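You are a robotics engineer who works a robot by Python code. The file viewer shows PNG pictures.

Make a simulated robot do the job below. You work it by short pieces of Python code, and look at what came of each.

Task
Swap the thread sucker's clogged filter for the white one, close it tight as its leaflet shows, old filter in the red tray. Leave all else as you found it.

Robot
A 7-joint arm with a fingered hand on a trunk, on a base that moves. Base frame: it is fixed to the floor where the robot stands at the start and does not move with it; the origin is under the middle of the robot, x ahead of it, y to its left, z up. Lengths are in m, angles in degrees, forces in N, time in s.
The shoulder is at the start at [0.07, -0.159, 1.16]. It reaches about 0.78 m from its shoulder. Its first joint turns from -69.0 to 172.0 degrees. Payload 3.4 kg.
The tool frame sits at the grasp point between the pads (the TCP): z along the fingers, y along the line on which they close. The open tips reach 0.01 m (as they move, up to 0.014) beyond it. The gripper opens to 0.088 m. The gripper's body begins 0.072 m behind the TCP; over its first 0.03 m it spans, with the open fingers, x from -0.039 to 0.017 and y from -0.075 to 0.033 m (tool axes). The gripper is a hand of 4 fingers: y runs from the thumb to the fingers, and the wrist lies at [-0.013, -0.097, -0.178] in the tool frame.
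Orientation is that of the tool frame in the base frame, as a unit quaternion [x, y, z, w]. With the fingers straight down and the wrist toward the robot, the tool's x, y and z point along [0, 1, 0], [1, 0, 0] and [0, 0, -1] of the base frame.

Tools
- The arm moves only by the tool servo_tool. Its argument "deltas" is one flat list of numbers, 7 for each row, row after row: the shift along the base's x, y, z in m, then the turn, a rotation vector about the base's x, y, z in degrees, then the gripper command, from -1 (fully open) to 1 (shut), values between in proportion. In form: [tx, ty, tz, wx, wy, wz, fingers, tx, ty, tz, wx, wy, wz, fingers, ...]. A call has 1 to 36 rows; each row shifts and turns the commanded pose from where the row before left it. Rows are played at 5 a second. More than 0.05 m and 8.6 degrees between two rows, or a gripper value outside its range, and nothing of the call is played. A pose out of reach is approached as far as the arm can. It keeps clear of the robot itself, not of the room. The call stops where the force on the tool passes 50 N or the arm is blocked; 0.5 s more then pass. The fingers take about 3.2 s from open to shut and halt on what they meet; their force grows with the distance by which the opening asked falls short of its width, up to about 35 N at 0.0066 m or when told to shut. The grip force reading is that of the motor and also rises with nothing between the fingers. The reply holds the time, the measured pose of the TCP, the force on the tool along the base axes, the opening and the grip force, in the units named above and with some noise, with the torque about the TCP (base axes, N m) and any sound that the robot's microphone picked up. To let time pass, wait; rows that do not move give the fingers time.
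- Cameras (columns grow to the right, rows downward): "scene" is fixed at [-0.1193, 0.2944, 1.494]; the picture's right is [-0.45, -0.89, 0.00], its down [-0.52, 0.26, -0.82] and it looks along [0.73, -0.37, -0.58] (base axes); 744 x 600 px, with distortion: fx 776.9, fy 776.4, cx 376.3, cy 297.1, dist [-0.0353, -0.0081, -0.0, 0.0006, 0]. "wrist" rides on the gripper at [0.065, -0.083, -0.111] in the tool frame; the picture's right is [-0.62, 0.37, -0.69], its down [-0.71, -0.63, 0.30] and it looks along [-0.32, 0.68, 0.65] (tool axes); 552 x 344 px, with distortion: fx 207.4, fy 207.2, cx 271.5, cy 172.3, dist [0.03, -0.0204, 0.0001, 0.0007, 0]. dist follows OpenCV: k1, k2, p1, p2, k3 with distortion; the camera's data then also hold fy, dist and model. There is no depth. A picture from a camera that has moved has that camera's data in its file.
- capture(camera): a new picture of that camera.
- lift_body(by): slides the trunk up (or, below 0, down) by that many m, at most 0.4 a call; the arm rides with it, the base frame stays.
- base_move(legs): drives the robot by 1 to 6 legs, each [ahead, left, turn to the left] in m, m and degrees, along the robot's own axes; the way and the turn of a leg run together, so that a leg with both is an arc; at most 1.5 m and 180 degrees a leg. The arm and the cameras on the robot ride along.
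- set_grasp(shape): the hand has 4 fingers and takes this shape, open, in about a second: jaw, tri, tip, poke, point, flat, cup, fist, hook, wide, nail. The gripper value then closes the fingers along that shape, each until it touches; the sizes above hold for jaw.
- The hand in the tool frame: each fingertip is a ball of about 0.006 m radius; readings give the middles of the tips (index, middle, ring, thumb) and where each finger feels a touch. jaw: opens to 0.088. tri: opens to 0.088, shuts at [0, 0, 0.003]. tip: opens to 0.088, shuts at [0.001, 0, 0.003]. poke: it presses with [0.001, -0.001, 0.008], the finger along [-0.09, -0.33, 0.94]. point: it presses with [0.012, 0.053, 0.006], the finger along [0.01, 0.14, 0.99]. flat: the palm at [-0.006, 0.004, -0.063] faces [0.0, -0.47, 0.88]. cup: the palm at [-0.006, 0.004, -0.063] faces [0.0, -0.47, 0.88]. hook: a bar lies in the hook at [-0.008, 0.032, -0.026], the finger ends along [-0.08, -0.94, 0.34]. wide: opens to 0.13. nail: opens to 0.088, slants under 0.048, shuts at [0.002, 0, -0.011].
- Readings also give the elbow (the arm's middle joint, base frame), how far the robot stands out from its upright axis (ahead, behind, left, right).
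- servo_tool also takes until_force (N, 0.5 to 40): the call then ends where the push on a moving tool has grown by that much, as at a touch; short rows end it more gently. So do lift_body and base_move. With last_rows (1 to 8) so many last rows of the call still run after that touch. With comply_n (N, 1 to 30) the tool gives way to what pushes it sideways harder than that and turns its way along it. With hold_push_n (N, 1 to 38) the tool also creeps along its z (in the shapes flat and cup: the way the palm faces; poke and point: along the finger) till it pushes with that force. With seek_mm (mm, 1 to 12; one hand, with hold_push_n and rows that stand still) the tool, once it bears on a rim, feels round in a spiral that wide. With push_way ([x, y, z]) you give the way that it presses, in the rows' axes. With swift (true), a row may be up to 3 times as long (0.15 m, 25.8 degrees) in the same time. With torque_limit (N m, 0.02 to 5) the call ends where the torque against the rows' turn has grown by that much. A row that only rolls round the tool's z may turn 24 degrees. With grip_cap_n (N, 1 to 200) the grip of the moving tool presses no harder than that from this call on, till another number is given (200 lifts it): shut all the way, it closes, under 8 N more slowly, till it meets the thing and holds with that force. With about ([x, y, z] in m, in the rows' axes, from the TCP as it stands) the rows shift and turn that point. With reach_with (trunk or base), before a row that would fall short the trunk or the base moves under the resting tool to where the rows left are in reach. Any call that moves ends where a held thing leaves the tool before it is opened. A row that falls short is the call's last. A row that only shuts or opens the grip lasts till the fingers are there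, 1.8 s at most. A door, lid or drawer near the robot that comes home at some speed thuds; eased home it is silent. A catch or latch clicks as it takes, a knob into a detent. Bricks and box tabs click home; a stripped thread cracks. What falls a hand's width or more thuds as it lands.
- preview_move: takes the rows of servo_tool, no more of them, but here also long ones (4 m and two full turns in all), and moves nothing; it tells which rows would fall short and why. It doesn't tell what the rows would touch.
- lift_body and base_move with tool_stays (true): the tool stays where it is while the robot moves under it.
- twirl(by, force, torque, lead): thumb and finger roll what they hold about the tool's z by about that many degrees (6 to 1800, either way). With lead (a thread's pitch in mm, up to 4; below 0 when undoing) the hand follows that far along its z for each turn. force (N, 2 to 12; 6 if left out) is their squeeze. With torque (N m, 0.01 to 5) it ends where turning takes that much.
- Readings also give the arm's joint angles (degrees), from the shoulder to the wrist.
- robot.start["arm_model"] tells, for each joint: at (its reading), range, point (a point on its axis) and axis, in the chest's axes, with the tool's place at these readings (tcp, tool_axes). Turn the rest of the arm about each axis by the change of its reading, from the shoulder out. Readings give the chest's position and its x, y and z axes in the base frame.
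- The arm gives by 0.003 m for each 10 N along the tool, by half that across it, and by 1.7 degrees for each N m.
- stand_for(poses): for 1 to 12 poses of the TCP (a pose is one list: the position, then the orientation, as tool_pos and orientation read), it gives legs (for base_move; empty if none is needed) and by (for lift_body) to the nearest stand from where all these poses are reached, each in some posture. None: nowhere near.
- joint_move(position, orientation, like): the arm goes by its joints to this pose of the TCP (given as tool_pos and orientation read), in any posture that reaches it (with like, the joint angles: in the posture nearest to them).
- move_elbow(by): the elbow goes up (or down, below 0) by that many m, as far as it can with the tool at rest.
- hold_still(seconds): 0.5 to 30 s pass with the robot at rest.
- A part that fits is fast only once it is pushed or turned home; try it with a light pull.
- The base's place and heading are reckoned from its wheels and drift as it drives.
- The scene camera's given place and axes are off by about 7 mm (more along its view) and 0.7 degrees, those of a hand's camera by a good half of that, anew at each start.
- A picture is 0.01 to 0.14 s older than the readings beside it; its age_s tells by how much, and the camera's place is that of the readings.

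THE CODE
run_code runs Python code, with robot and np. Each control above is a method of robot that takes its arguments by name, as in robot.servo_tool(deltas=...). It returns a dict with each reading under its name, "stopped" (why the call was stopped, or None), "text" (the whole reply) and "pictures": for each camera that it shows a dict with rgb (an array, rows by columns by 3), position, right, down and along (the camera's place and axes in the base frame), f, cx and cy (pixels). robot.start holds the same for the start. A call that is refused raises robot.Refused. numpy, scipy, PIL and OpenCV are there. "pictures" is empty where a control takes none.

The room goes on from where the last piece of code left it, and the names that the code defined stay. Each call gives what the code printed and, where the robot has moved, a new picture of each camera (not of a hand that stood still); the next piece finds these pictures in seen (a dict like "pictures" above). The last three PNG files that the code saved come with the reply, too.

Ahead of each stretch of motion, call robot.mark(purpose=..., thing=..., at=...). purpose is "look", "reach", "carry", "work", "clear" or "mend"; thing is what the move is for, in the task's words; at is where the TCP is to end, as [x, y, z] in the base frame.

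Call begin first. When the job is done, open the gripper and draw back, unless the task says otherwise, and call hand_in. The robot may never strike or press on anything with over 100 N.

Request:
begin()

```text
The code runs in /workdir/runs/start0.
time: 0.0
tool_pos: [0.4692, -0.3517, 1.0787]
orientation: [0.707, 0.707, 0.0, 0.0]
force: [0.7, 0.0, -0.2]
wrist_torque: [0.01, 0.0, -0.04]
width: 0.0875
finger_force: 0.2
shape: jaw
fingertips: [[0.005, 0.0488, 0.0021], [-0.0088, 0.0503, 0.0025], [-0.0226, 0.0502, -0.0003], [-0.0006, -0.0504, 0.0015]]
joint angles: [151.5, 88.6, 45.9, 109.6, 83.7, 71.3, -158.1]
elbow: [0.0997, -0.4383, 1.1751]
trunk travel left (down, up): [-0.782, 0.058]
robot x, y, heading: [0.0003, 0.0015, 0.2]
stands out: [0.533, 0.225, 0.225, 0.5]
chest position: [-0.0007, -0.0028, 1.1597]
chest axes: [[1.0, 0.0, -0.0002], [0.0, 1.0, 0.0018], [0.0002, -0.0018, 1.0]]
at 0 s; pictures: scene, wrist
```

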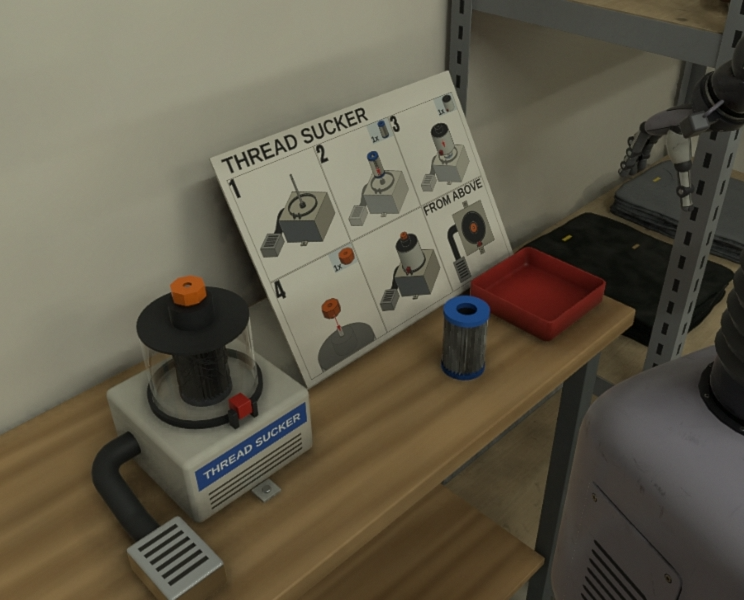

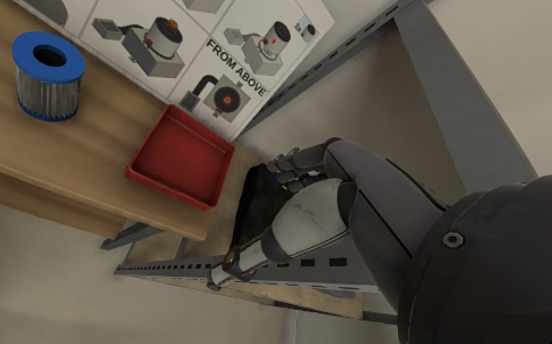

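```python
from PIL import Image
import cv2, json
print(robot.start.keys())
for k,v in robot.start.items():
    if k not in('pictures',): print(k, v)
for c,p in robot.start['pictures'].items():
    print(c,{k:v for k,v in p.items() if k!='rgb'})
def crop(rgb,box,s,name):
    im=Image.fromarray(rgb).crop(box)
    im=im.resize((int(im.width*s),int(im.height*s)),Image.LANCZOS); im.save(name)
S0=robot.start['pictures']['scene']; W0=robot.start['pictures']['wrist']
crop(S0['rgb'],(200,60,530,400),3.5,'a.png')
crop(S0['rgb'],(80,260,330,600),4,'b.png')
crop(W0['rgb'],(0,0,340,230),4,'c.png')
```

```text
dict_keys(['stopped', 'text', 'time', 'tool_pos', 'orientation', 'force', 'wrist_torque', 'width', 'finger_force', 'shape', 'fingertips', 'joint angles', 'elbow', 'trunk travel left (down, up)', 'robot x, y, heading', 'stands out', 'chest position', 'chest axes', 'pictures', 'arm_model'])
stopped None
text time: 0.0
tool_pos: [0.4692, -0.3517, 1.0787]
orientation: [0.707, 0.707, 0.0, 0.0]
force: [0.7, 0.0, -0.2]
wrist_torque: [0.01, 0.0, -0.04]
width: 0.0875
finger_force: 0.2
shape: jaw
fingertips: [[0.005, 0.0488, 0.0021], [-0.0088, 0.0503, 0.0025], [-0.0226, 0.0502, -0.0003], [-0.0006, -0.0504, 0.0015]]
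joint angles: [151.5, 88.6, 45.9, 109.6, 83.7, 71.3, -158.1]
elbow: [0.0997, -0.4383, 1.1751]
trunk travel left (down, up): [-0.782, 0.058]
robot x, y, heading: [0.0003, 0.0015, 0.2]
stands out: [0.533, 0.225, 0.225, 0.5]
chest position: [-0.0007, -0.0028, 1.1597]
chest axes: [[1.0, 0.0, -0.0002], [0.0, 1.0, 0.0018], [0.0002, -0.0018, 1.0]]
time 0.0
tool_pos [0.4692, -0.3517, 1.0787]
orientation [0.707, 0.707, 0.0, 0.0]
force [0.7, 0.0, -0.2]
wrist_torque [0.01, 0.0, -0.04]
width 0.0875
finger_force 0.2
shape jaw
fingertips [[0.005, 0.0488, 0.0021], [-0.0088, 0.0503, 0.0025], [-0.0226, 0.0502, -0.0003], [-0.0006, -0.0504, 0.0015]]
joint angles [151.5, 88.6, 45.9, 109.6, 83.7, 71.3, -158.1]
elbow [0.0997, -0.4383, 1.1751]
trunk travel left (down, up) [-0.782, 0.058]
robot x, y, heading [0.0003, 0.0015, 0.2]
stands out [0.533, 0.225, 0.225, 0.5]
chest position [-0.0007, -0.0028, 1.1597]
chest axes [[1.0, 0.0, -0.0002], [0.0, 1.0, 0.0018], [0.0002, -0.0018, 1.0]]
arm_model {'at': [151.47, 88.58, 45.86, 109.65, 83.69, 71.31, -158.14], 'range': [[-66.0, 170.0], [-23.0, 147.0], [-147.0, 147.0], [2.0, 144.0], [-164.0, 164.0], [-115.0, 115.0], [-172.0, 172.0]], 'point': [[0.0698, -0.0901, 0.0004], [0.0698, -0.1567, 0.0006], [0.0708, -0.2406, 0.0025], [0.1004, -0.4358, 0.0157], [0.1936, -0.4295, 0.0446], [0.3715, -0.3593, 0.0988], [0.4046, -0.3594, 0.0549]], 'axis': [[0.0, -1.0, 0.0018], [0.8786, -0.0009, -0.4775], [0.0118, -0.9997, 0.0235], [-0.2981, 0.0189, 0.9543], [0.8949, 0.3533, 0.2726], [-0.2972, 0.9276, -0.2264], [0.602, -0.002, -0.7985]], 'slides': [False, False, False, False, False, False, False], 'tcp': [0.4684, -0.3471, -0.079], 'tool_axes': [[0.0, 1.0, -0.0025], [1.0, 0.0, 0.0002], [0.0002, -0.0025, -1.0]]}
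scene {'position': array([-0.1193,  0.2944,  1.494 ]), 'right': array([-0.4516, -0.8922,  0.    ]), 'down': array([-0.5166,  0.2614, -0.8154]), 'along': array([ 0.7275, -0.3682, -0.579 ]), 'f': 776.9, 'cx': 376.3, 'cy': 297.1, 'fy': 776.4, 'dist': array([-0.0353, -0.0081, -0.    ,  0.0006,  0.    ]), 'model': 'radial', 'age_s': 0.105}
wrist {'position': array([ 0.3859, -0.2854,  1.1907]), 'right': array([ 0.369 , -0.6211,  0.6915]), 'down': array([-0.6302, -0.714 , -0.305 ]), 'along': array([ 0.6831, -0.3232, -0.6549]), 'f': 207.4, 'cx': 271.5, 'cy': 172.3, 'fy': 207.2, 'dist': array([ 0.03  , -0.0204,  0.0001,  0.0007,  0.    ]), 'model': 'radial', 'age_s': 0.039}
at 0 s; pictures: a.png, b.png, c.png
```

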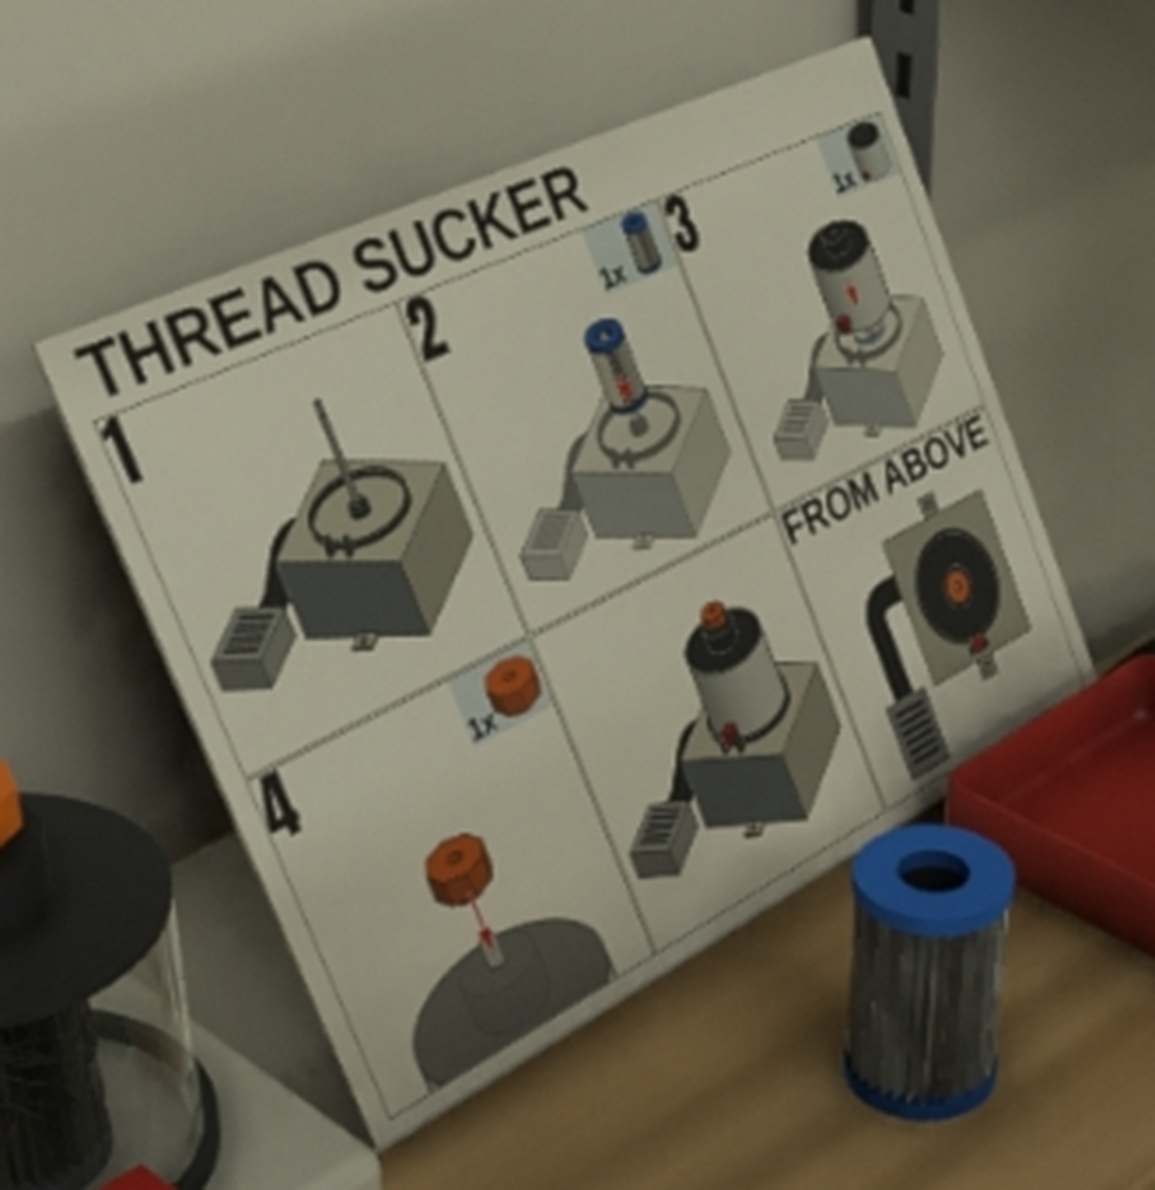

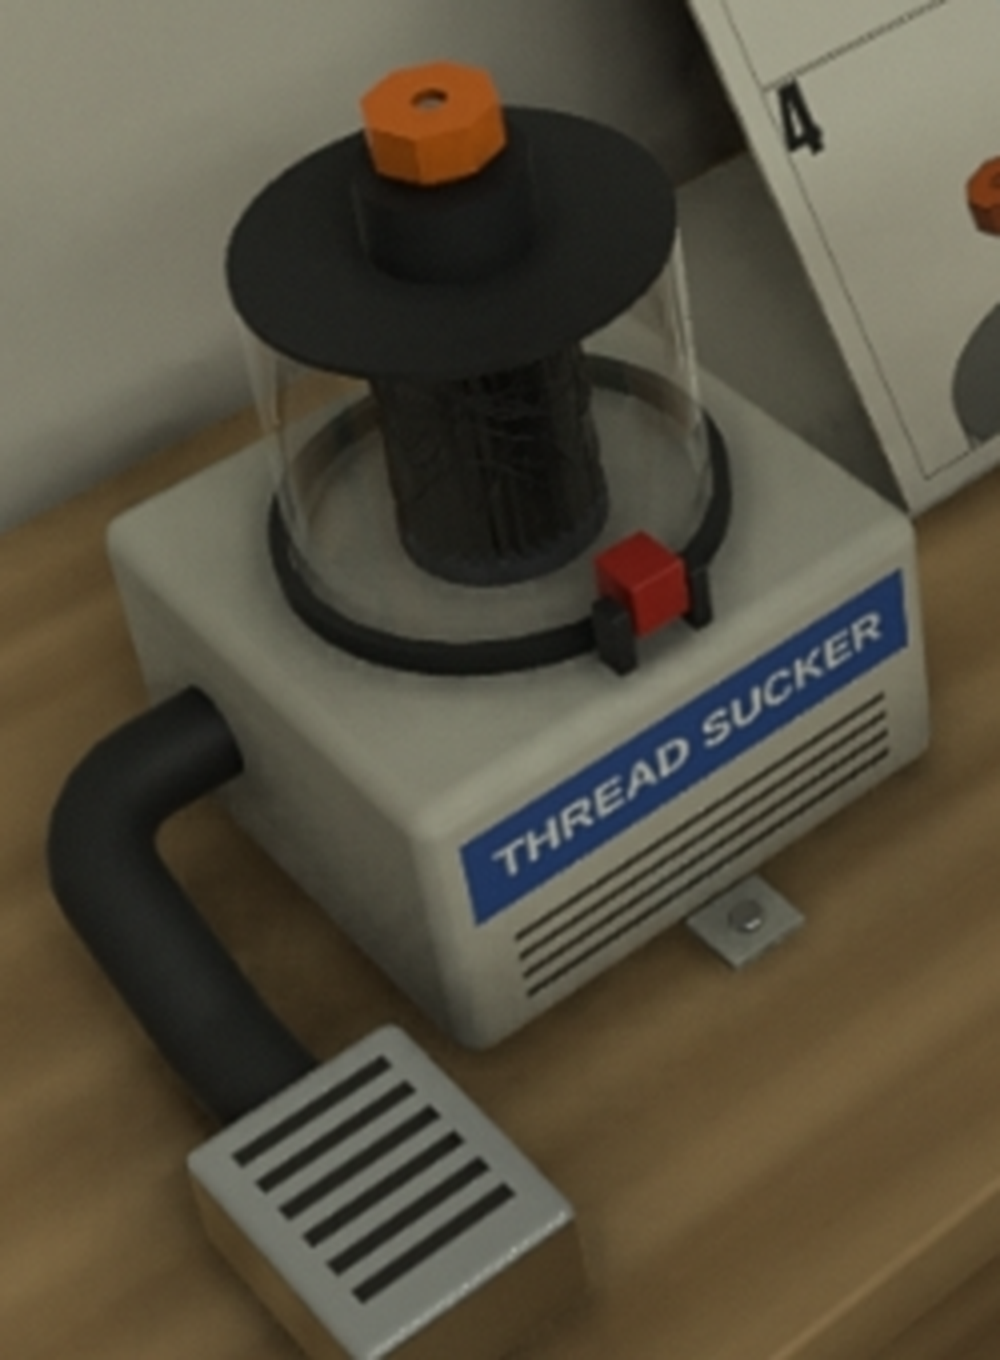

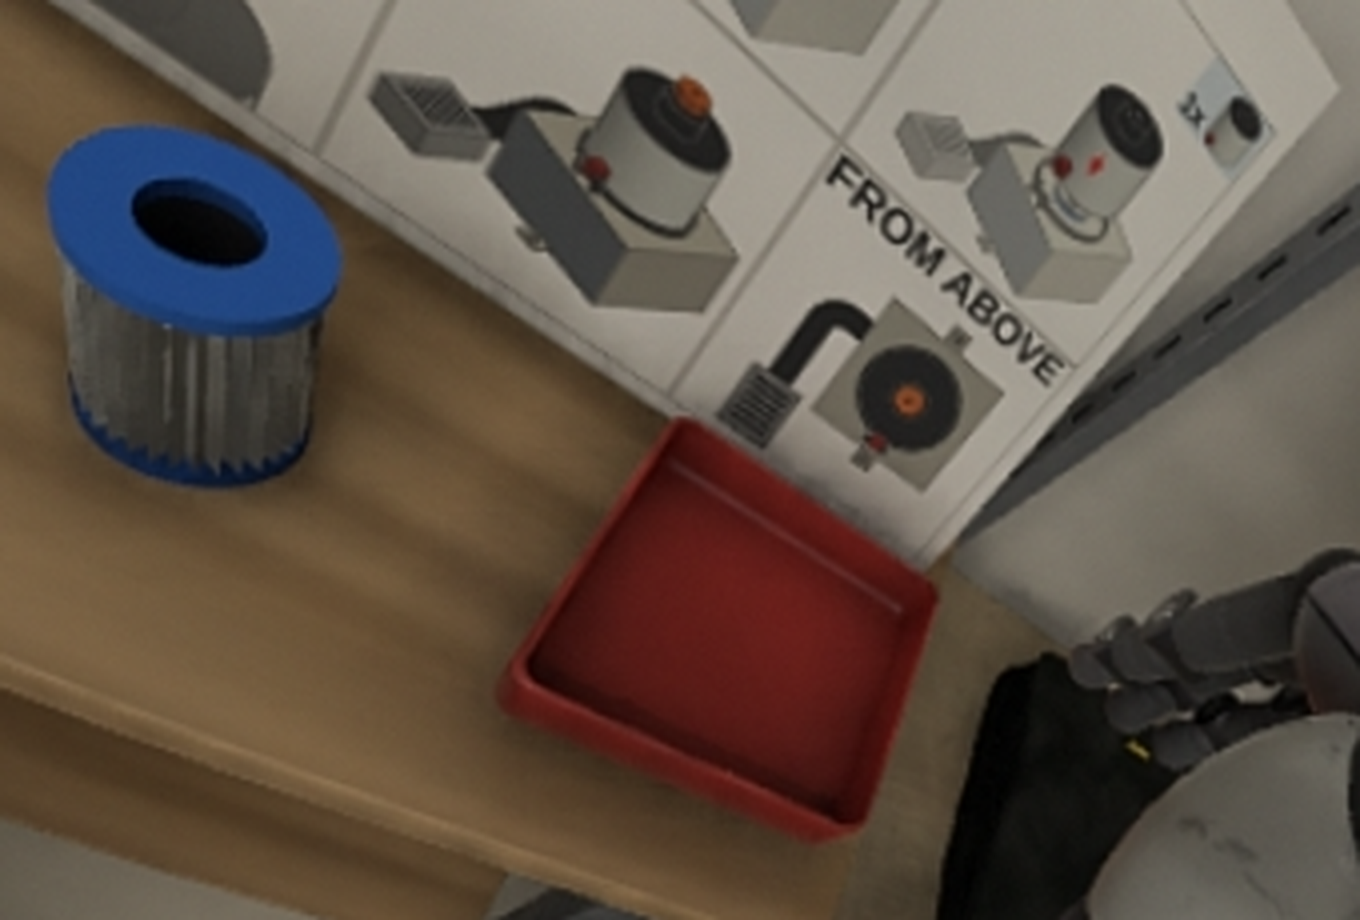

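```python
from scipy.spatial.transform import Rotation as Rot
from scipy.optimize import least_squares
from PIL import ImageDraw
np.set_printoptions(precision=4,suppress=True)
def Kof(p): return np.array([[p['f'],0,p['cx']],[0,p.get('fy',p['f']),p['cy']],[0,0,1]])
def Rof(p): return np.array([p['right'],p['down'],p['along']])
def ray(p,uv):
    n=cv2.undistortPoints(np.array([[uv]],float),Kof(p),np.array(p['dist'],float))[0,0]
    d=Rof(p).T@np.array([n[0],n[1],1]); return np.array(p['position']),d/np.linalg.norm(d)
def proj(p,X):
    X=np.atleast_2d(np.array(X,float)); c=(X-p['position'])@Rof(p).T
    uv,_=cv2.projectPoints(c,np.zeros(3),np.zeros(3),Kof(p),np.array(p['dist'],float)); return uv[:,0]
def onz(p,uv,z):
    o,d=ray(p,uv); return o+d*(z-o[2])/d[2]
def tri(obs):
    A=np.zeros((3,3));b=np.zeros(3);rs=[ray(p,uv) for p,uv in obs]
    for o,d in rs:
        M=np.eye(3)-np.outer(d,d);A+=M;b+=M@o
    X=np.linalg.solve(A,b)
    return X,[round(float(np.linalg.norm(np.cross(X-o,d))),4) for o,d in rs]
def zoom(p,box,s,name,pts=None,gamma=1.0,grid=None):
    rgb=p['rgb'] if isinstance(p,dict) else p
    if gamma!=1: rgb=(255*(rgb/255.)**gamma).astype(np.uint8)
    im=Image.fromarray(np.asarray(rgb,np.uint8)).crop(box); im=im.resize((int(im.width*s),int(im.height*s)),Image.BICUBIC)
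    d=ImageDraw.Draw(im)
    if grid:
        for u in range((box[0]//grid+1)*grid,box[2],grid):
            x=(u-box[0]+.5)*s; d.line([x,0,x,8],fill=(255,255,0)); d.text((x+2,8),str(u),fill=(255,255,0))
        for v in range((box[1]//grid+1)*grid,box[3],grid):
            y=(v-box[1]+.5)*s; d.line([0,y,8,y],fill=(255,255,0)); d.text((10,y-4),str(v),fill=(255,255,0))
    if pts is not None:
        for u,v in pts:
            x=(u-box[0]+.5)*s;y=(v-box[1]+.5)*s; d.ellipse([x-1.2,y-1.2,x+1.2,y+1.2],fill=(0,255,0))
    im.save(name)
def a2(x,y): return (200+x/3.5-.5,60+y/3.5-.5)
def c2(x,y): return (x/4-.5,y/4-.5)
print('filter top',tri([(S0,a2(933,872)),(W0,c2(199,222))]))
print('leaflet TR',tri([(S0,a2(869,37)),(W0,c2(1337,88))]))
print('leaflet nut above',tri([(S0,a2(957,586)),(W0,c2(908,400))]))
print('leaflet nut 5',tri([(S0,a2(713,615)),(W0,c2(693,97))]))
print('leaflet x',tri([(S0,a2(772,515)),(W0,c2(840,138))]))
def avgcap(cam,n=8):
    ps=[robot.capture(camera=cam)['pictures'][cam] for i in range(n)]
    p=dict(ps[-1]); p['rgb']=np.mean([q['rgb'].astype(float) for q in ps],0).round().astype(np.uint8)
    for k in('position','right','down','along'): p[k]=np.mean([q[k] for q in ps],0)
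    return p
S1=avgcap('scene'); W1=avgcap('wrist')
zoom(S1,(420,230,660,400),5,'a.png',grid=20)
zoom(S1,(120,265,290,445),7,'b.png',grid=10,gamma=0.6)
zoom(S1,(0,0,744,600),2,'c.png',grid=50,gamma=0.7)
```

```text
filter top (array([ 0.5082, -0.1398,  0.946 ]), [0.0061, 0.0061])
leaflet TR (array([ 0.801 , -0.2843,  1.1172]), [0.0034, 0.0034])
leaflet nut above (array([ 0.6812, -0.2639,  0.9355]), [0.004, 0.004])
leaflet nut 5 (array([ 0.6688, -0.1437,  0.9601]), [0.0034, 0.0034])
leaflet x (array([ 0.6917, -0.182 ,  0.9833]), [0.0035, 0.0035])
at 0 s; pictures: a.png, b.png, c.png
```

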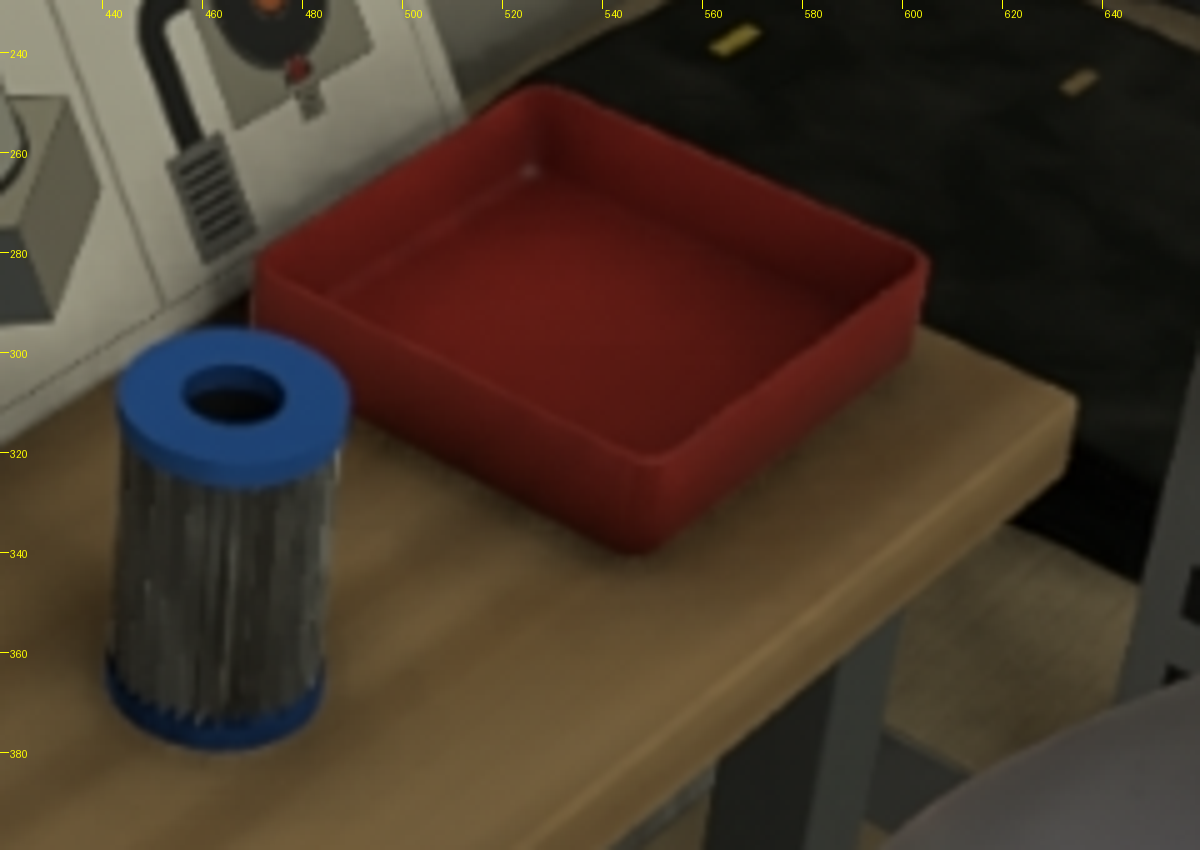

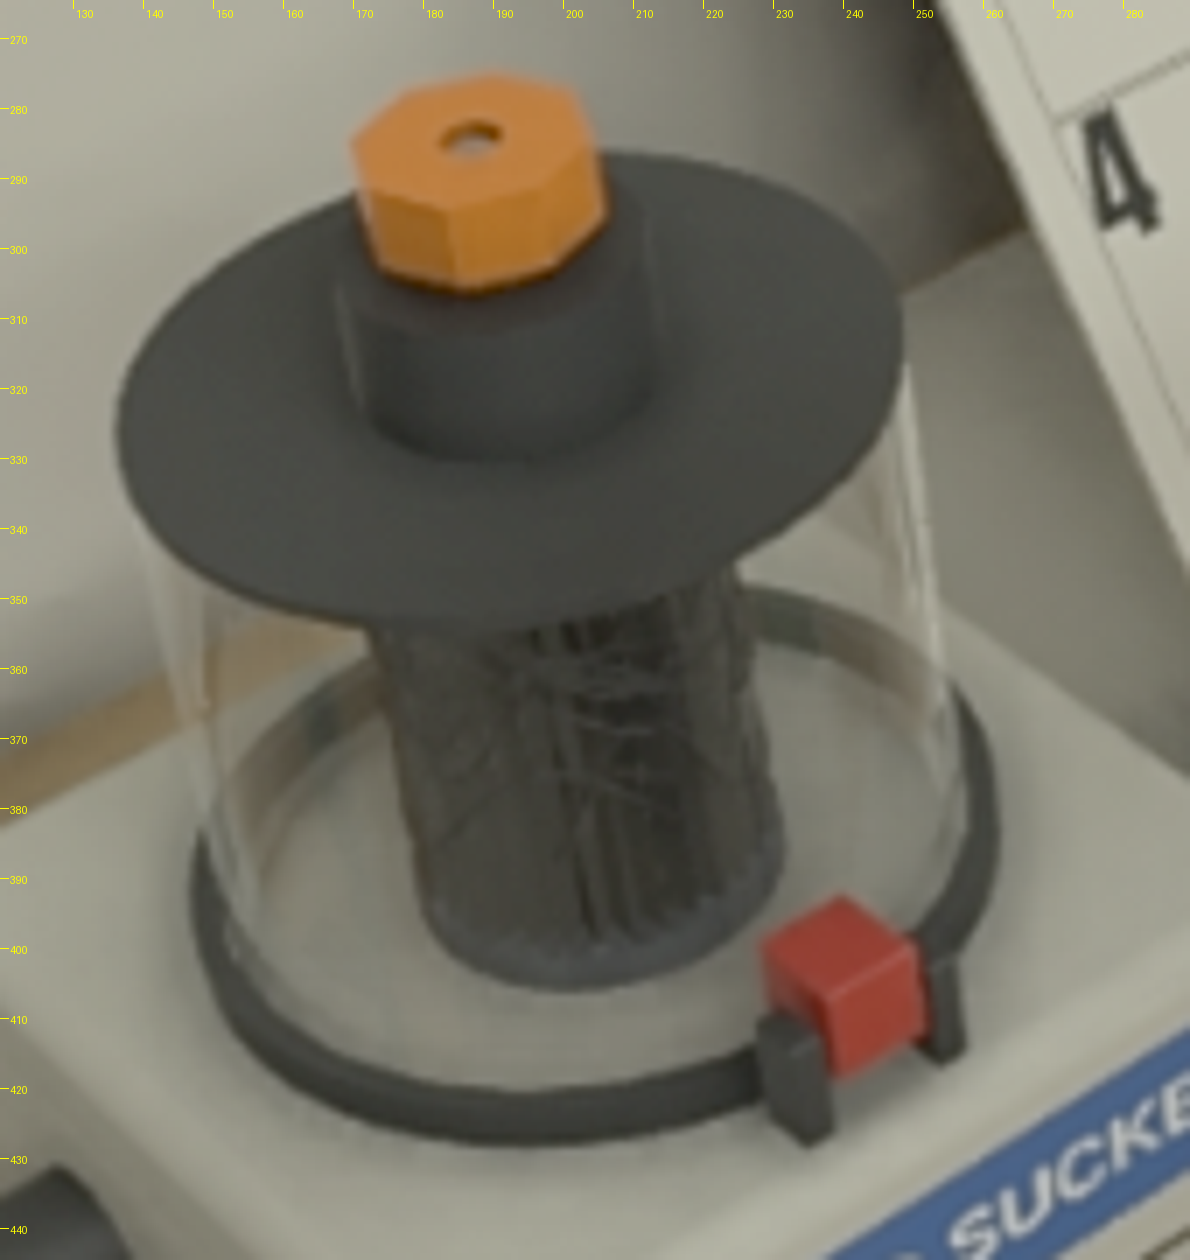

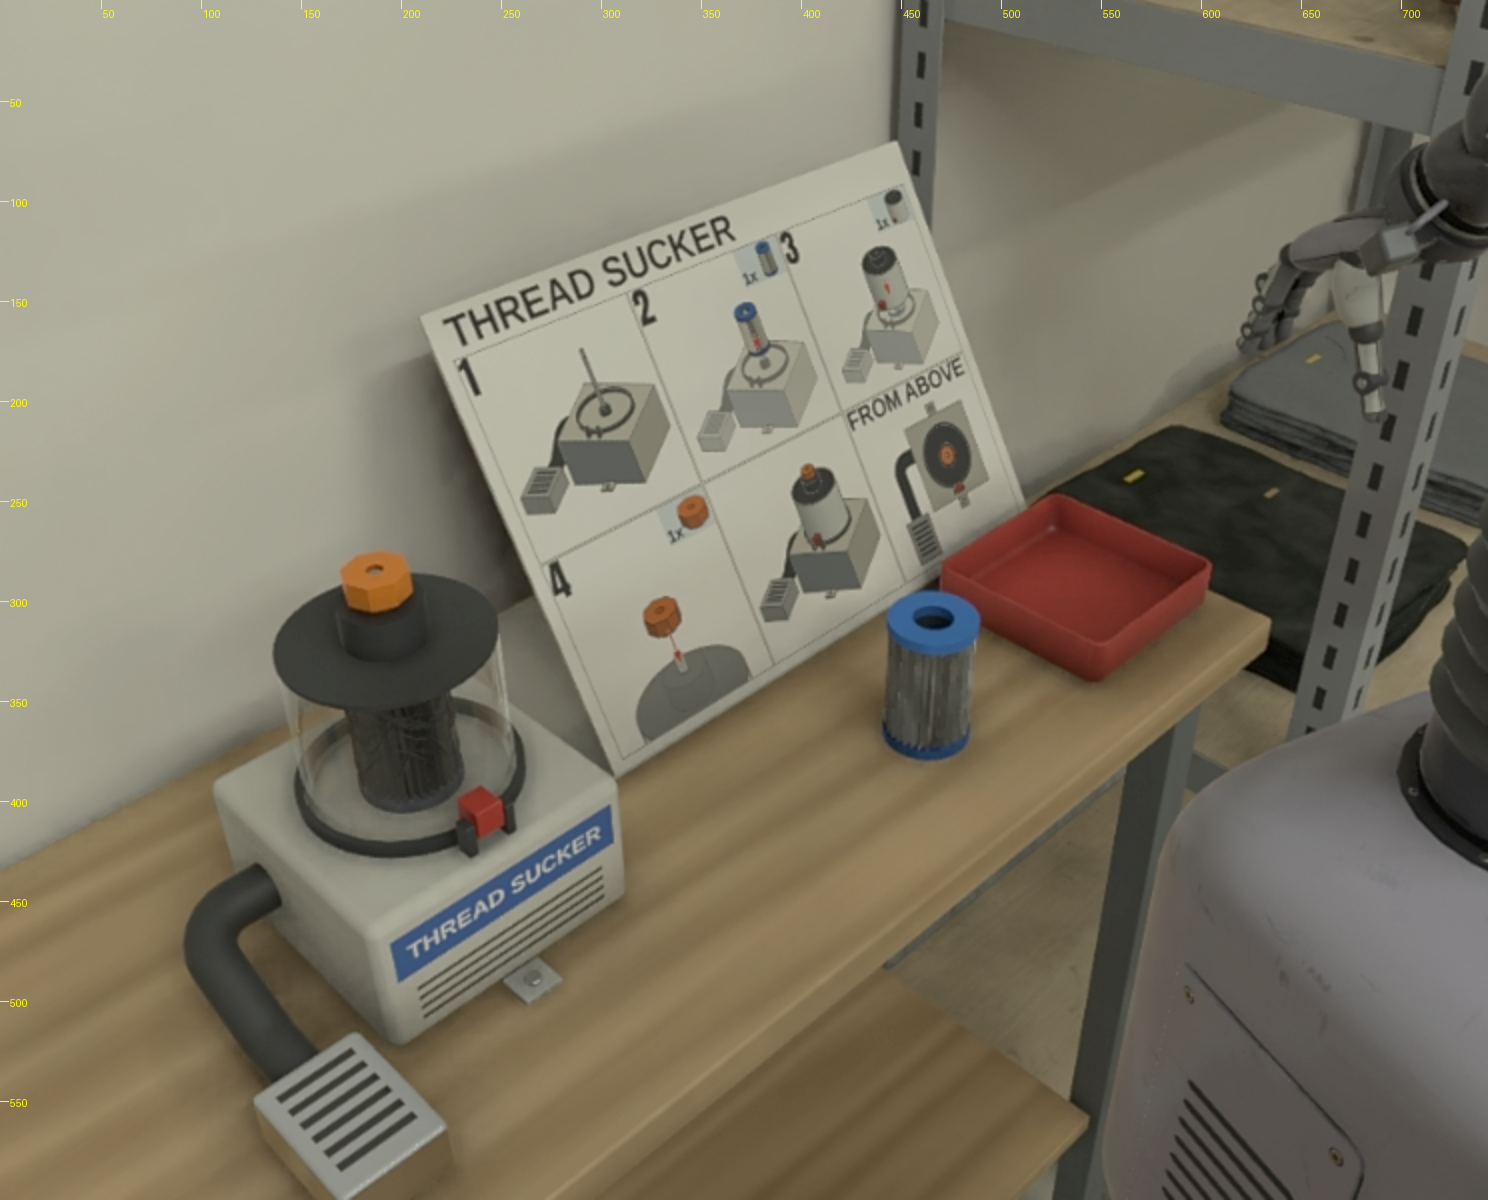

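```python
def Z(box,s): return lambda x,y:(box[0]+x/s-.5,box[1]+y/s-.5)
za=Z((420,230),5); zb=Z((120,265),7); zc=Z((0,0),2)
for n,a,c in [('tray FL',(655,462),(512,672)),('tray FR',(928,262),(858,826)),('tray BR',(540,87),(935,592)),('tray BL',(258,265),(680,418))]:
    print(n,tri([(S0,za(*a)),(W0,c2(*c))]))
print('table corner',tri([(S0,za(1078,398)),(W0,(205,237))]))
for zt in (0.84,0.85,0.86):
    print(zt,'screw',onz(S1,zc(533,980),zt+.002),'boxFL',onz(S1,zc(398,1046),zt),'boxFR',onz(S1,zc(626,893),zt),'filter base',onz(S1,za(216,680),zt),'leaflet BL',onz(S1,zc(618,778),zt))
    print('  edge',onz(S1,zc(1270,620),zt),onz(S1,zc(700,1040),zt),'back',onz(S1,zc(0,868),zt))
r=robot.start
R0=Rot.from_quat(r['orientation']); tips=np.array(r['tool_pos'])+R0.apply(r['fingertips'])
zoom(S1,(600,60,744,230),7,'a.png',pts=list(proj(S1,tips))+list(proj(S1,W1['position'])),grid=10,gamma=.6)
zoom(W1,(190,120,400,310),6,'b.png',pts=proj(W1,tips),grid=10,gamma=.6)
zoom(W1,(0,0,552,344),2.5,'c.png',grid=50,gamma=.7)
```

```text
tray FL (array([ 0.4938, -0.2582,  0.8957]), [0.0089, 0.0089])
tray FR (array([ 0.5322, -0.3774,  0.898 ]), [0.0107, 0.0107])
tray BR (array([ 0.6432, -0.3338,  0.9047]), [0.0058, 0.0058])
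tray BL (array([ 0.6118, -0.2176,  0.8972]), [0.0059, 0.0059])
table corner (array([ 0.5024, -0.4112,  0.8582]), [0.0122, 0.0122])
0.84 screw [0.434  0.1475 0.842 ] boxFL [0.4256 0.2251 0.84  ] boxFR [0.4723 0.077  0.84  ] filter base [ 0.5154 -0.1522  0.84  ] leaflet BL [0.5647 0.043  0.84  ]
  edge [ 0.5088 -0.4363  0.84  ] [0.3589 0.0836 0.84  ] back [0.6553 0.399  0.84  ]
0.85 screw [0.4256 0.1498 0.852 ] boxFL [0.4172 0.2262 0.85  ] boxFR [0.4632 0.0803 0.85  ] filter base [ 0.5057 -0.1453  0.85  ] leaflet BL [0.5543 0.0469 0.85  ]
  edge [ 0.4992 -0.4252  0.85  ] [0.3516 0.0868 0.85  ] back [0.6434 0.3974 0.85  ]
0.86 screw [0.4171 0.152  0.862 ] boxFL [0.4089 0.2272 0.86  ] boxFR [0.4542 0.0836 0.86  ] filter base [ 0.496  -0.1385  0.86  ] leaflet BL [0.5438 0.0507 0.86  ]
  edge [ 0.4896 -0.414   0.86  ] [0.3443 0.09   0.86  ] back [0.6316 0.3958 0.86  ]
at 0 s; pictures: a.png, b.png, c.png
```

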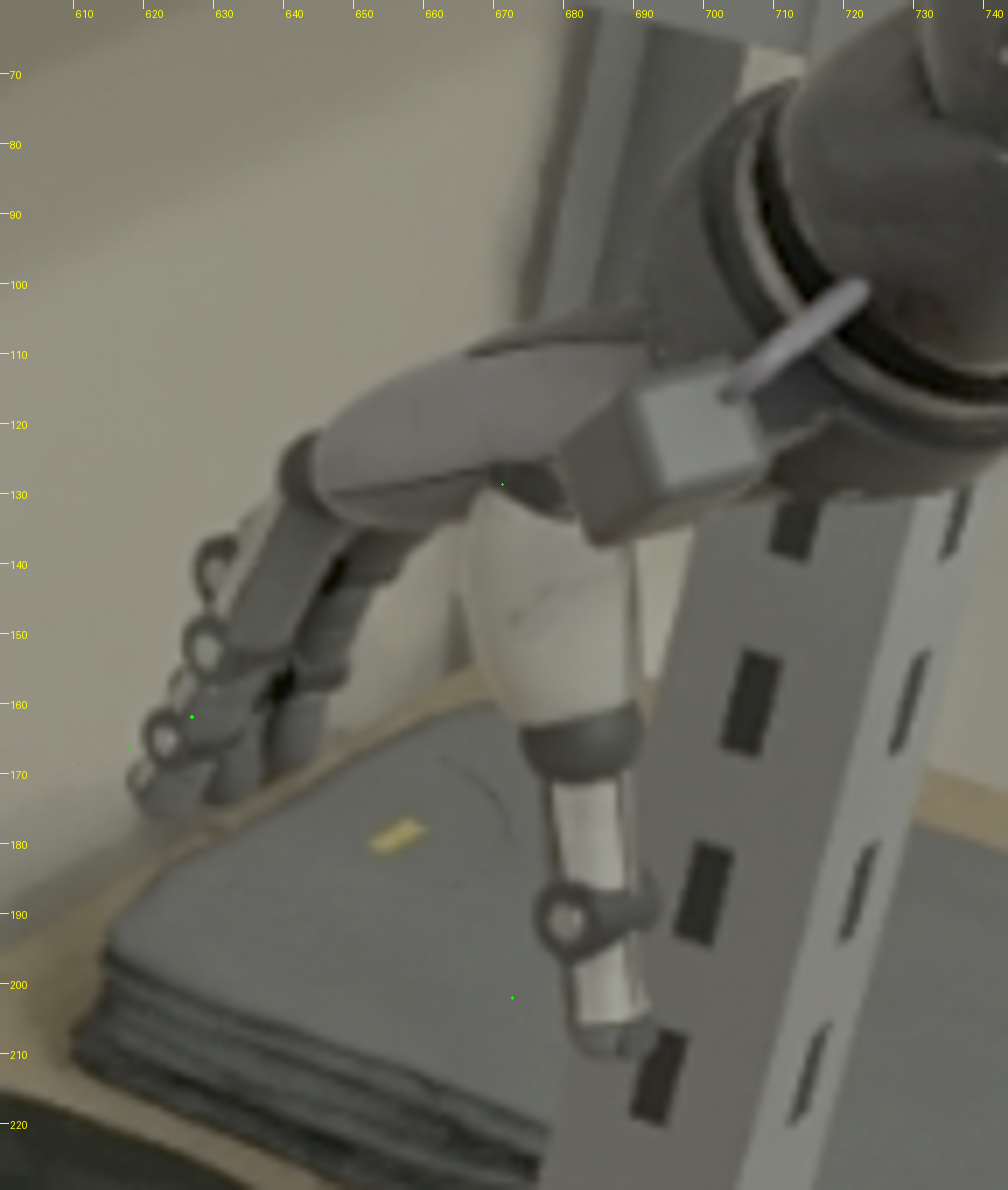

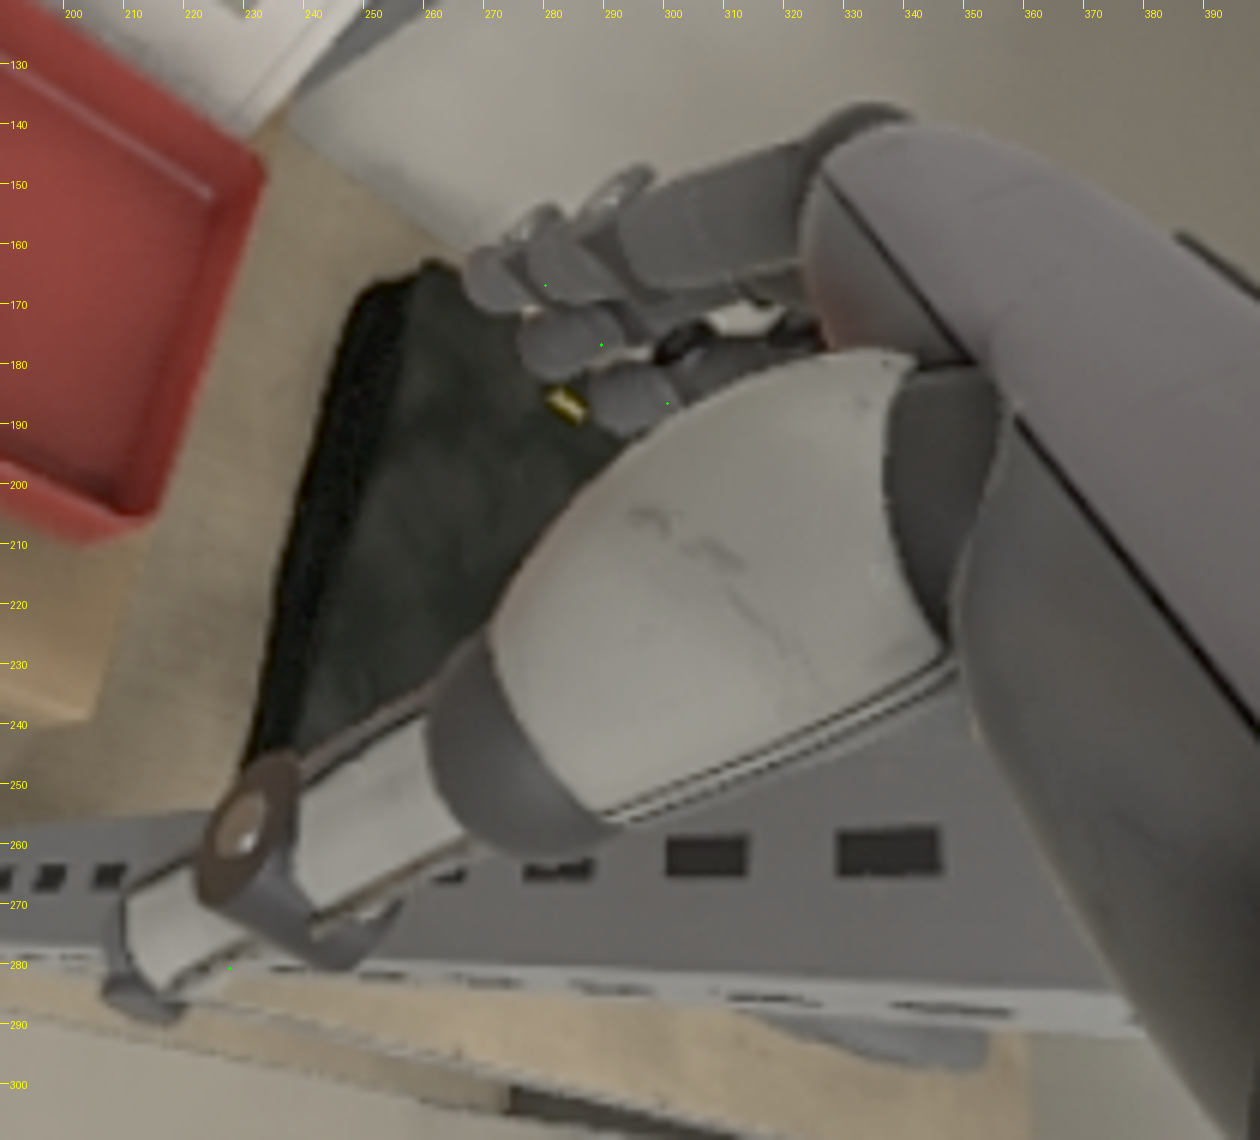

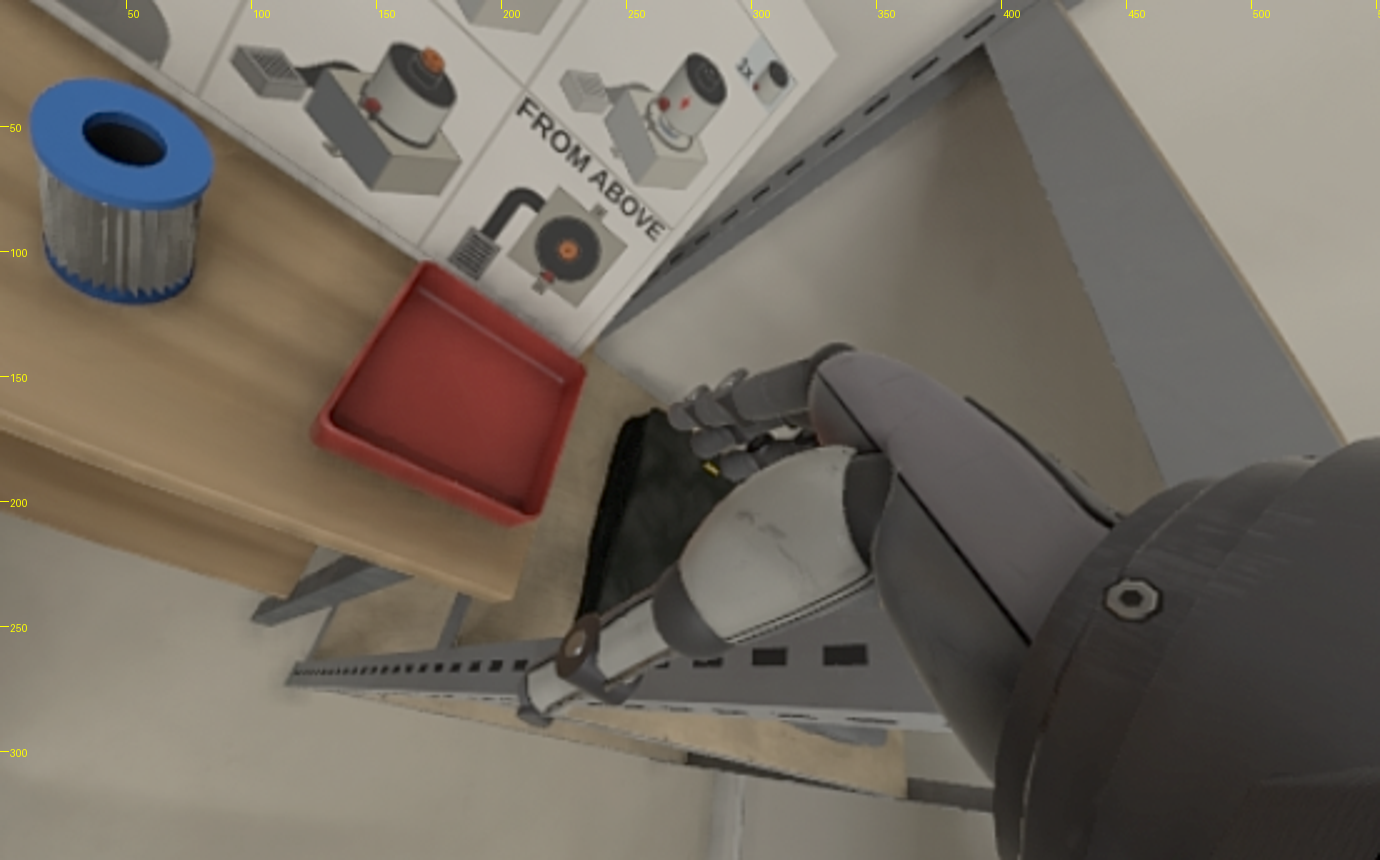

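```python
def onaxis(p,uv,xy):
    o,d=ray(p,uv); t=((np.array(xy)-o[:2])@d[:2])/(d[:2]@d[:2]); return o+d*t
zt=.85
FL=onz(S1,zc(398,1046),zt); FR=onz(S1,zc(626,893),zt)
print('top FL',onaxis(S1,zc(372,932),FL[:2]),'topFR',onaxis(S1,zc(617,782),FR[:2]))
def fitcirc(p,uvs,z):
    P=np.array([onz(p,uv,z)[:2] for uv in uvs]); A=np.c_[2*P,np.ones(len(P))]; s=np.linalg.lstsq(A,(P**2).sum(1),rcond=None)[0]
    r=np.sqrt(s[2]+s[0]**2+s[1]**2); return s[:2],r,np.abs(np.linalg.norm(P-s[:2],axis=1)-r).max()
ring=[zb(*q) for q in [(192,900),(230,1020),(330,1105),(520,1148),(700,1120),(985,920),(1000,840)]]
lid=[zb(*q) for q in [(115,430),(200,575),(450,632),(700,575),(860,445),(905,320),(800,190),(620,150),(300,210),(170,305)]]
hub=[zb(*q) for q in [(365,410),(420,448),(500,462),(590,440),(655,385)]]
for z in (.93,.935,.94,.945): print('ring',z,fitcirc(S1,ring,z),'BL',onz(S1,zc(214,783),z))
for z in (1.02,1.03,1.035,1.04,1.05): print('lid',z,fitcirc(S1,lid,z),fitcirc(S1,hub,z))
nut=[zb(*q) for q in [(352,145),(408,92),(492,71),(573,90),(597,140),(541,192),(450,208),(372,193)]]
for z in (1.06,1.07,1.08,1.09): print('nut',z,fitcirc(S1,nut,z),onz(S1,zb(472,138),z))
ft=[za(*q) for q in [(117,395),(150,440),(235,466),(320,440),(351,400),(310,345),(230,326),(150,348)]]
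print(fitcirc(S1,ft,.942),fitcirc(S1,[za(*q) for q in [(181,393),(234,364),(286,396),(234,425)]],.942))
```

```text
top FL [0.4174 0.2271 0.935 ] topFR [0.4635 0.081  0.9343]
ring 0.93 (array([0.5223, 0.1763]), np.float64(0.061645545595807844), np.float64(0.0006875474360153039)) BL [0.5647 0.2738 0.93  ]
ring 0.935 (array([0.5166, 0.1774]), np.float64(0.06109904253201407), np.float64(0.0006814521573257348)) BL [0.5586 0.2739 0.935 ]
ring 0.94 (array([0.511 , 0.1784]), np.float64(0.060552539468224954), np.float64(0.0006753568786412381)) BL [0.5525 0.2741 0.94  ]
ring 0.945 (array([0.5053, 0.1795]), np.float64(0.06000603640442862), np.float64(0.0006692615999497192)) BL [0.5465 0.2743 0.945 ]
lid 1.02 (array([0.5279, 0.1763]), np.float64(0.057456606044708466), np.float64(0.0018152528186820976)) (array([0.5288, 0.1758]), np.float64(0.021658303926667614), np.float64(0.0006087209810003019))
lid 1.03 (array([0.5142, 0.1788]), np.float64(0.05624444136022114), np.float64(0.0017769563457148072)) (array([0.5151, 0.1783]), np.float64(0.02120137768349958), np.float64(0.000595878766218156))
lid 1.035 (array([0.5074, 0.18  ]), np.float64(0.055638359017975036), np.float64(0.0017578081092285078)) (array([0.5083, 0.1795]), np.float64(0.020972914561902166), np.float64(0.0005894576588158333))
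lid 1.04 (array([0.5006, 0.1813]), np.float64(0.05503227667573221), np.float64(0.0017386598727468158)) (array([0.5015, 0.1808]), np.float64(0.020744451440321682), np.float64(0.0005830365514321485))
lid 1.05 (array([0.4869, 0.1838]), np.float64(0.05382011199124459), np.float64(0.0017003633997775755)) (array([0.4878, 0.1833]), np.float64(0.020287525197133765), np.float64(0.0005701943366356529))
nut 1.06 (array([0.5298, 0.1755]), np.float64(0.017288477648455175), np.float64(0.0005042440186513557)) [0.5304 0.1758 1.06  ]
nut 1.07 (array([0.5148, 0.1783]), np.float64(0.016890125628918597), np.float64(0.0004926254928899615)) [0.5154 0.1785 1.07  ]
nut 1.08 (array([0.4999, 0.181 ]), np.float64(0.016491773609359054), np.float64(0.0004810069671058563)) [0.5005 0.1813 1.08  ]
nut 1.09 (array([0.4849, 0.1838]), np.float64(0.01609342158981613), np.float64(0.00046938844133652055)) [0.4855 0.184  1.09  ]
(array([ 0.5047, -0.1427]), np.float64(0.02797348911055458), np.float64(0.0016296591459974558)) (array([ 0.5046, -0.1426]), np.float64(0.012541004370255852), np.float64(5.670152545592631e-05))
at 0 s; pictures: none, as the robot has not moved
```

```python
RD=Rot.from_matrix(np.array([[0,1,0],[1,0,0],[0,0,-1]]).T)
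def Ryaw(y): return Rot.from_euler('z',y,degrees=True)*RD
p0=np.array(robot.start['tool_pos'])
for yaw in (0,17,35,50,70):
    wps=[(0.516,0.178,1.13),(0.516,0.178,1.06),(0.516,0.178,1.21),(0.47,-0.025,1.2),(0.47,-0.025,0.96),(0.40,0.06,0.86),(0.505,-0.143,0.93),(0.57,-0.297,0.94)]
    rows=[];c=p0
    for i,w in enumerate(wps):
        rows+=list(np.array(w)-c)+[0,0,yaw if i==0 else 0,-1]; c=np.array(w)
    r=robot.preview_move(deltas=[float(x) for x in rows]); print(yaw,r['text']); print({k:v for k,v in r.items() if k not in('text','pictures')})
    print(robot.stand_for(poses=[list(w)+list(map(float,Ryaw(yaw).as_quat())) for w in wps])['text'])
```

```text
0 every row is in reach
fingertips at the last pose, as now bent (base frame): [[0.618, -0.29, 0.939], [0.619, -0.304, 0.938], [0.619, -0.318, 0.941], [0.519, -0.295, 0.94]]
{'stopped': None, 'every row is in reach': '', 'fingertips at the last pose, as now bent (base frame)': [[0.618, -0.29, 0.939], [0.619, -0.304, 0.938], [0.619, -0.318, 0.941], [0.519, -0.295, 0.94]]}
legs: [[0.075, 0.075, 0.0]]
by: 0.0
17 every row is in reach
fingertips at the last pose, as now bent (base frame): [[0.615, -0.276, 0.939], [0.62, -0.289, 0.938], [0.624, -0.303, 0.941], [0.522, -0.31, 0.94]]
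{'stopped': None, 'every row is in reach': '', 'fingertips at the last pose, as now bent (base frame)': [[0.615, -0.276, 0.939], [0.62, -0.289, 0.938], [0.624, -0.303, 0.941], [0.522, -0.31, 0.94]]}
legs: [[0.075, 0.0, 0.0]]
by: 0.0
35 would fall short: row 8 (row 8: joint 7 at its end (1 is at the shoulder); short by 0.123 m and 1.0 degrees; another posture of the arm reaches the last pose; with reach_with the robot looks for a place from which the rows are in reach)
fingertips at the last pose, as now bent (base frame): [[0.607, -0.263, 0.939], [0.615, -0.274, 0.938], [0.623, -0.285, 0.941], [0.528, -0.324, 0.94]]
{'stopped': None, 'would fall short': 'row 8 (row 8: joint 7 at its end (1 is at the shoulder); short by 0.123 m and 1.0 degrees; another posture of the arm reaches the last pose; with reach_with the robot looks for a place from which the rows are in reach)', 'fingertips at the last pose, as now bent (base frame)': [[0.607, -0.263, 0.939], [0.615, -0.274, 0.938], [0.623, -0.285, 0.941], [0.528, -0.324, 0.94]]}
legs: [[0.075, 0.0, 0.0]]
by: 0.0
50 would fall short: row 7, 8 (row 7: joint 7 at its end (1 is at the shoulder); short by 0.048 m and 1.0 degrees; another posture of the arm reaches the last pose; with reach_with the robot looks for a place from which the rows are in reach)
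fingertips at the last pose, as now bent (base frame): [[0.597, -0.254, 0.939], [0.608, -0.263, 0.938], [0.619, -0.272, 0.941], [0.537, -0.333, 0.94]]
{'stopped': None, 'would fall short': 'row 7, 8 (row 7: joint 7 at its end (1 is at the shoulder); short by 0.048 m and 1.0 degrees; another posture of the arm reaches the last pose; with reach_with the robot looks for a place from which the rows are in reach)', 'fingertips at the last pose, as now bent (base frame)': [[0.597, -0.254, 0.939], [0.608, -0.263, 0.938], [0.619, -0.272, 0.941], [0.537, -0.333, 0.94]]}
legs: [[0.075, 0.0, 0.0]]
by: 0.0
70 would fall short: row 1, 2, 3, 4, 5, 6, 7, 8 (row 1: joint 7 at its end (1 is at the shoulder); short by 0.077 m and 10.0 degrees; another posture of the arm reaches the last pose; with reach_with the robot looks for a place from which the rows are in reach)
fingertips at the last pose, as now bent (base frame): [[0.581, -0.247, 0.939], [0.595, -0.251, 0.938], [0.608, -0.256, 0.941], [0.552, -0.342, 0.94]]
{'stopped': None, 'would fall short': 'row 1, 2, 3, 4, 5, 6, 7, 8 (row 1: joint 7 at its end (1 is at the shoulder); short by 0.077 m and 10.0 degrees; another posture of the arm reaches the last pose; with reach_with the robot looks for a place from which the rows are in reach)', 'fingertips at the last pose, as now bent (base frame)': [[0.581, -0.247, 0.939], [0.595, -0.251, 0.938], [0.608, -0.256, 0.941], [0.552, -0.342, 0.94]]}
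legs: [[0.15, 0.0, 0.0]]
by: 0.0
at 0 s; pictures: scene, wrist
```

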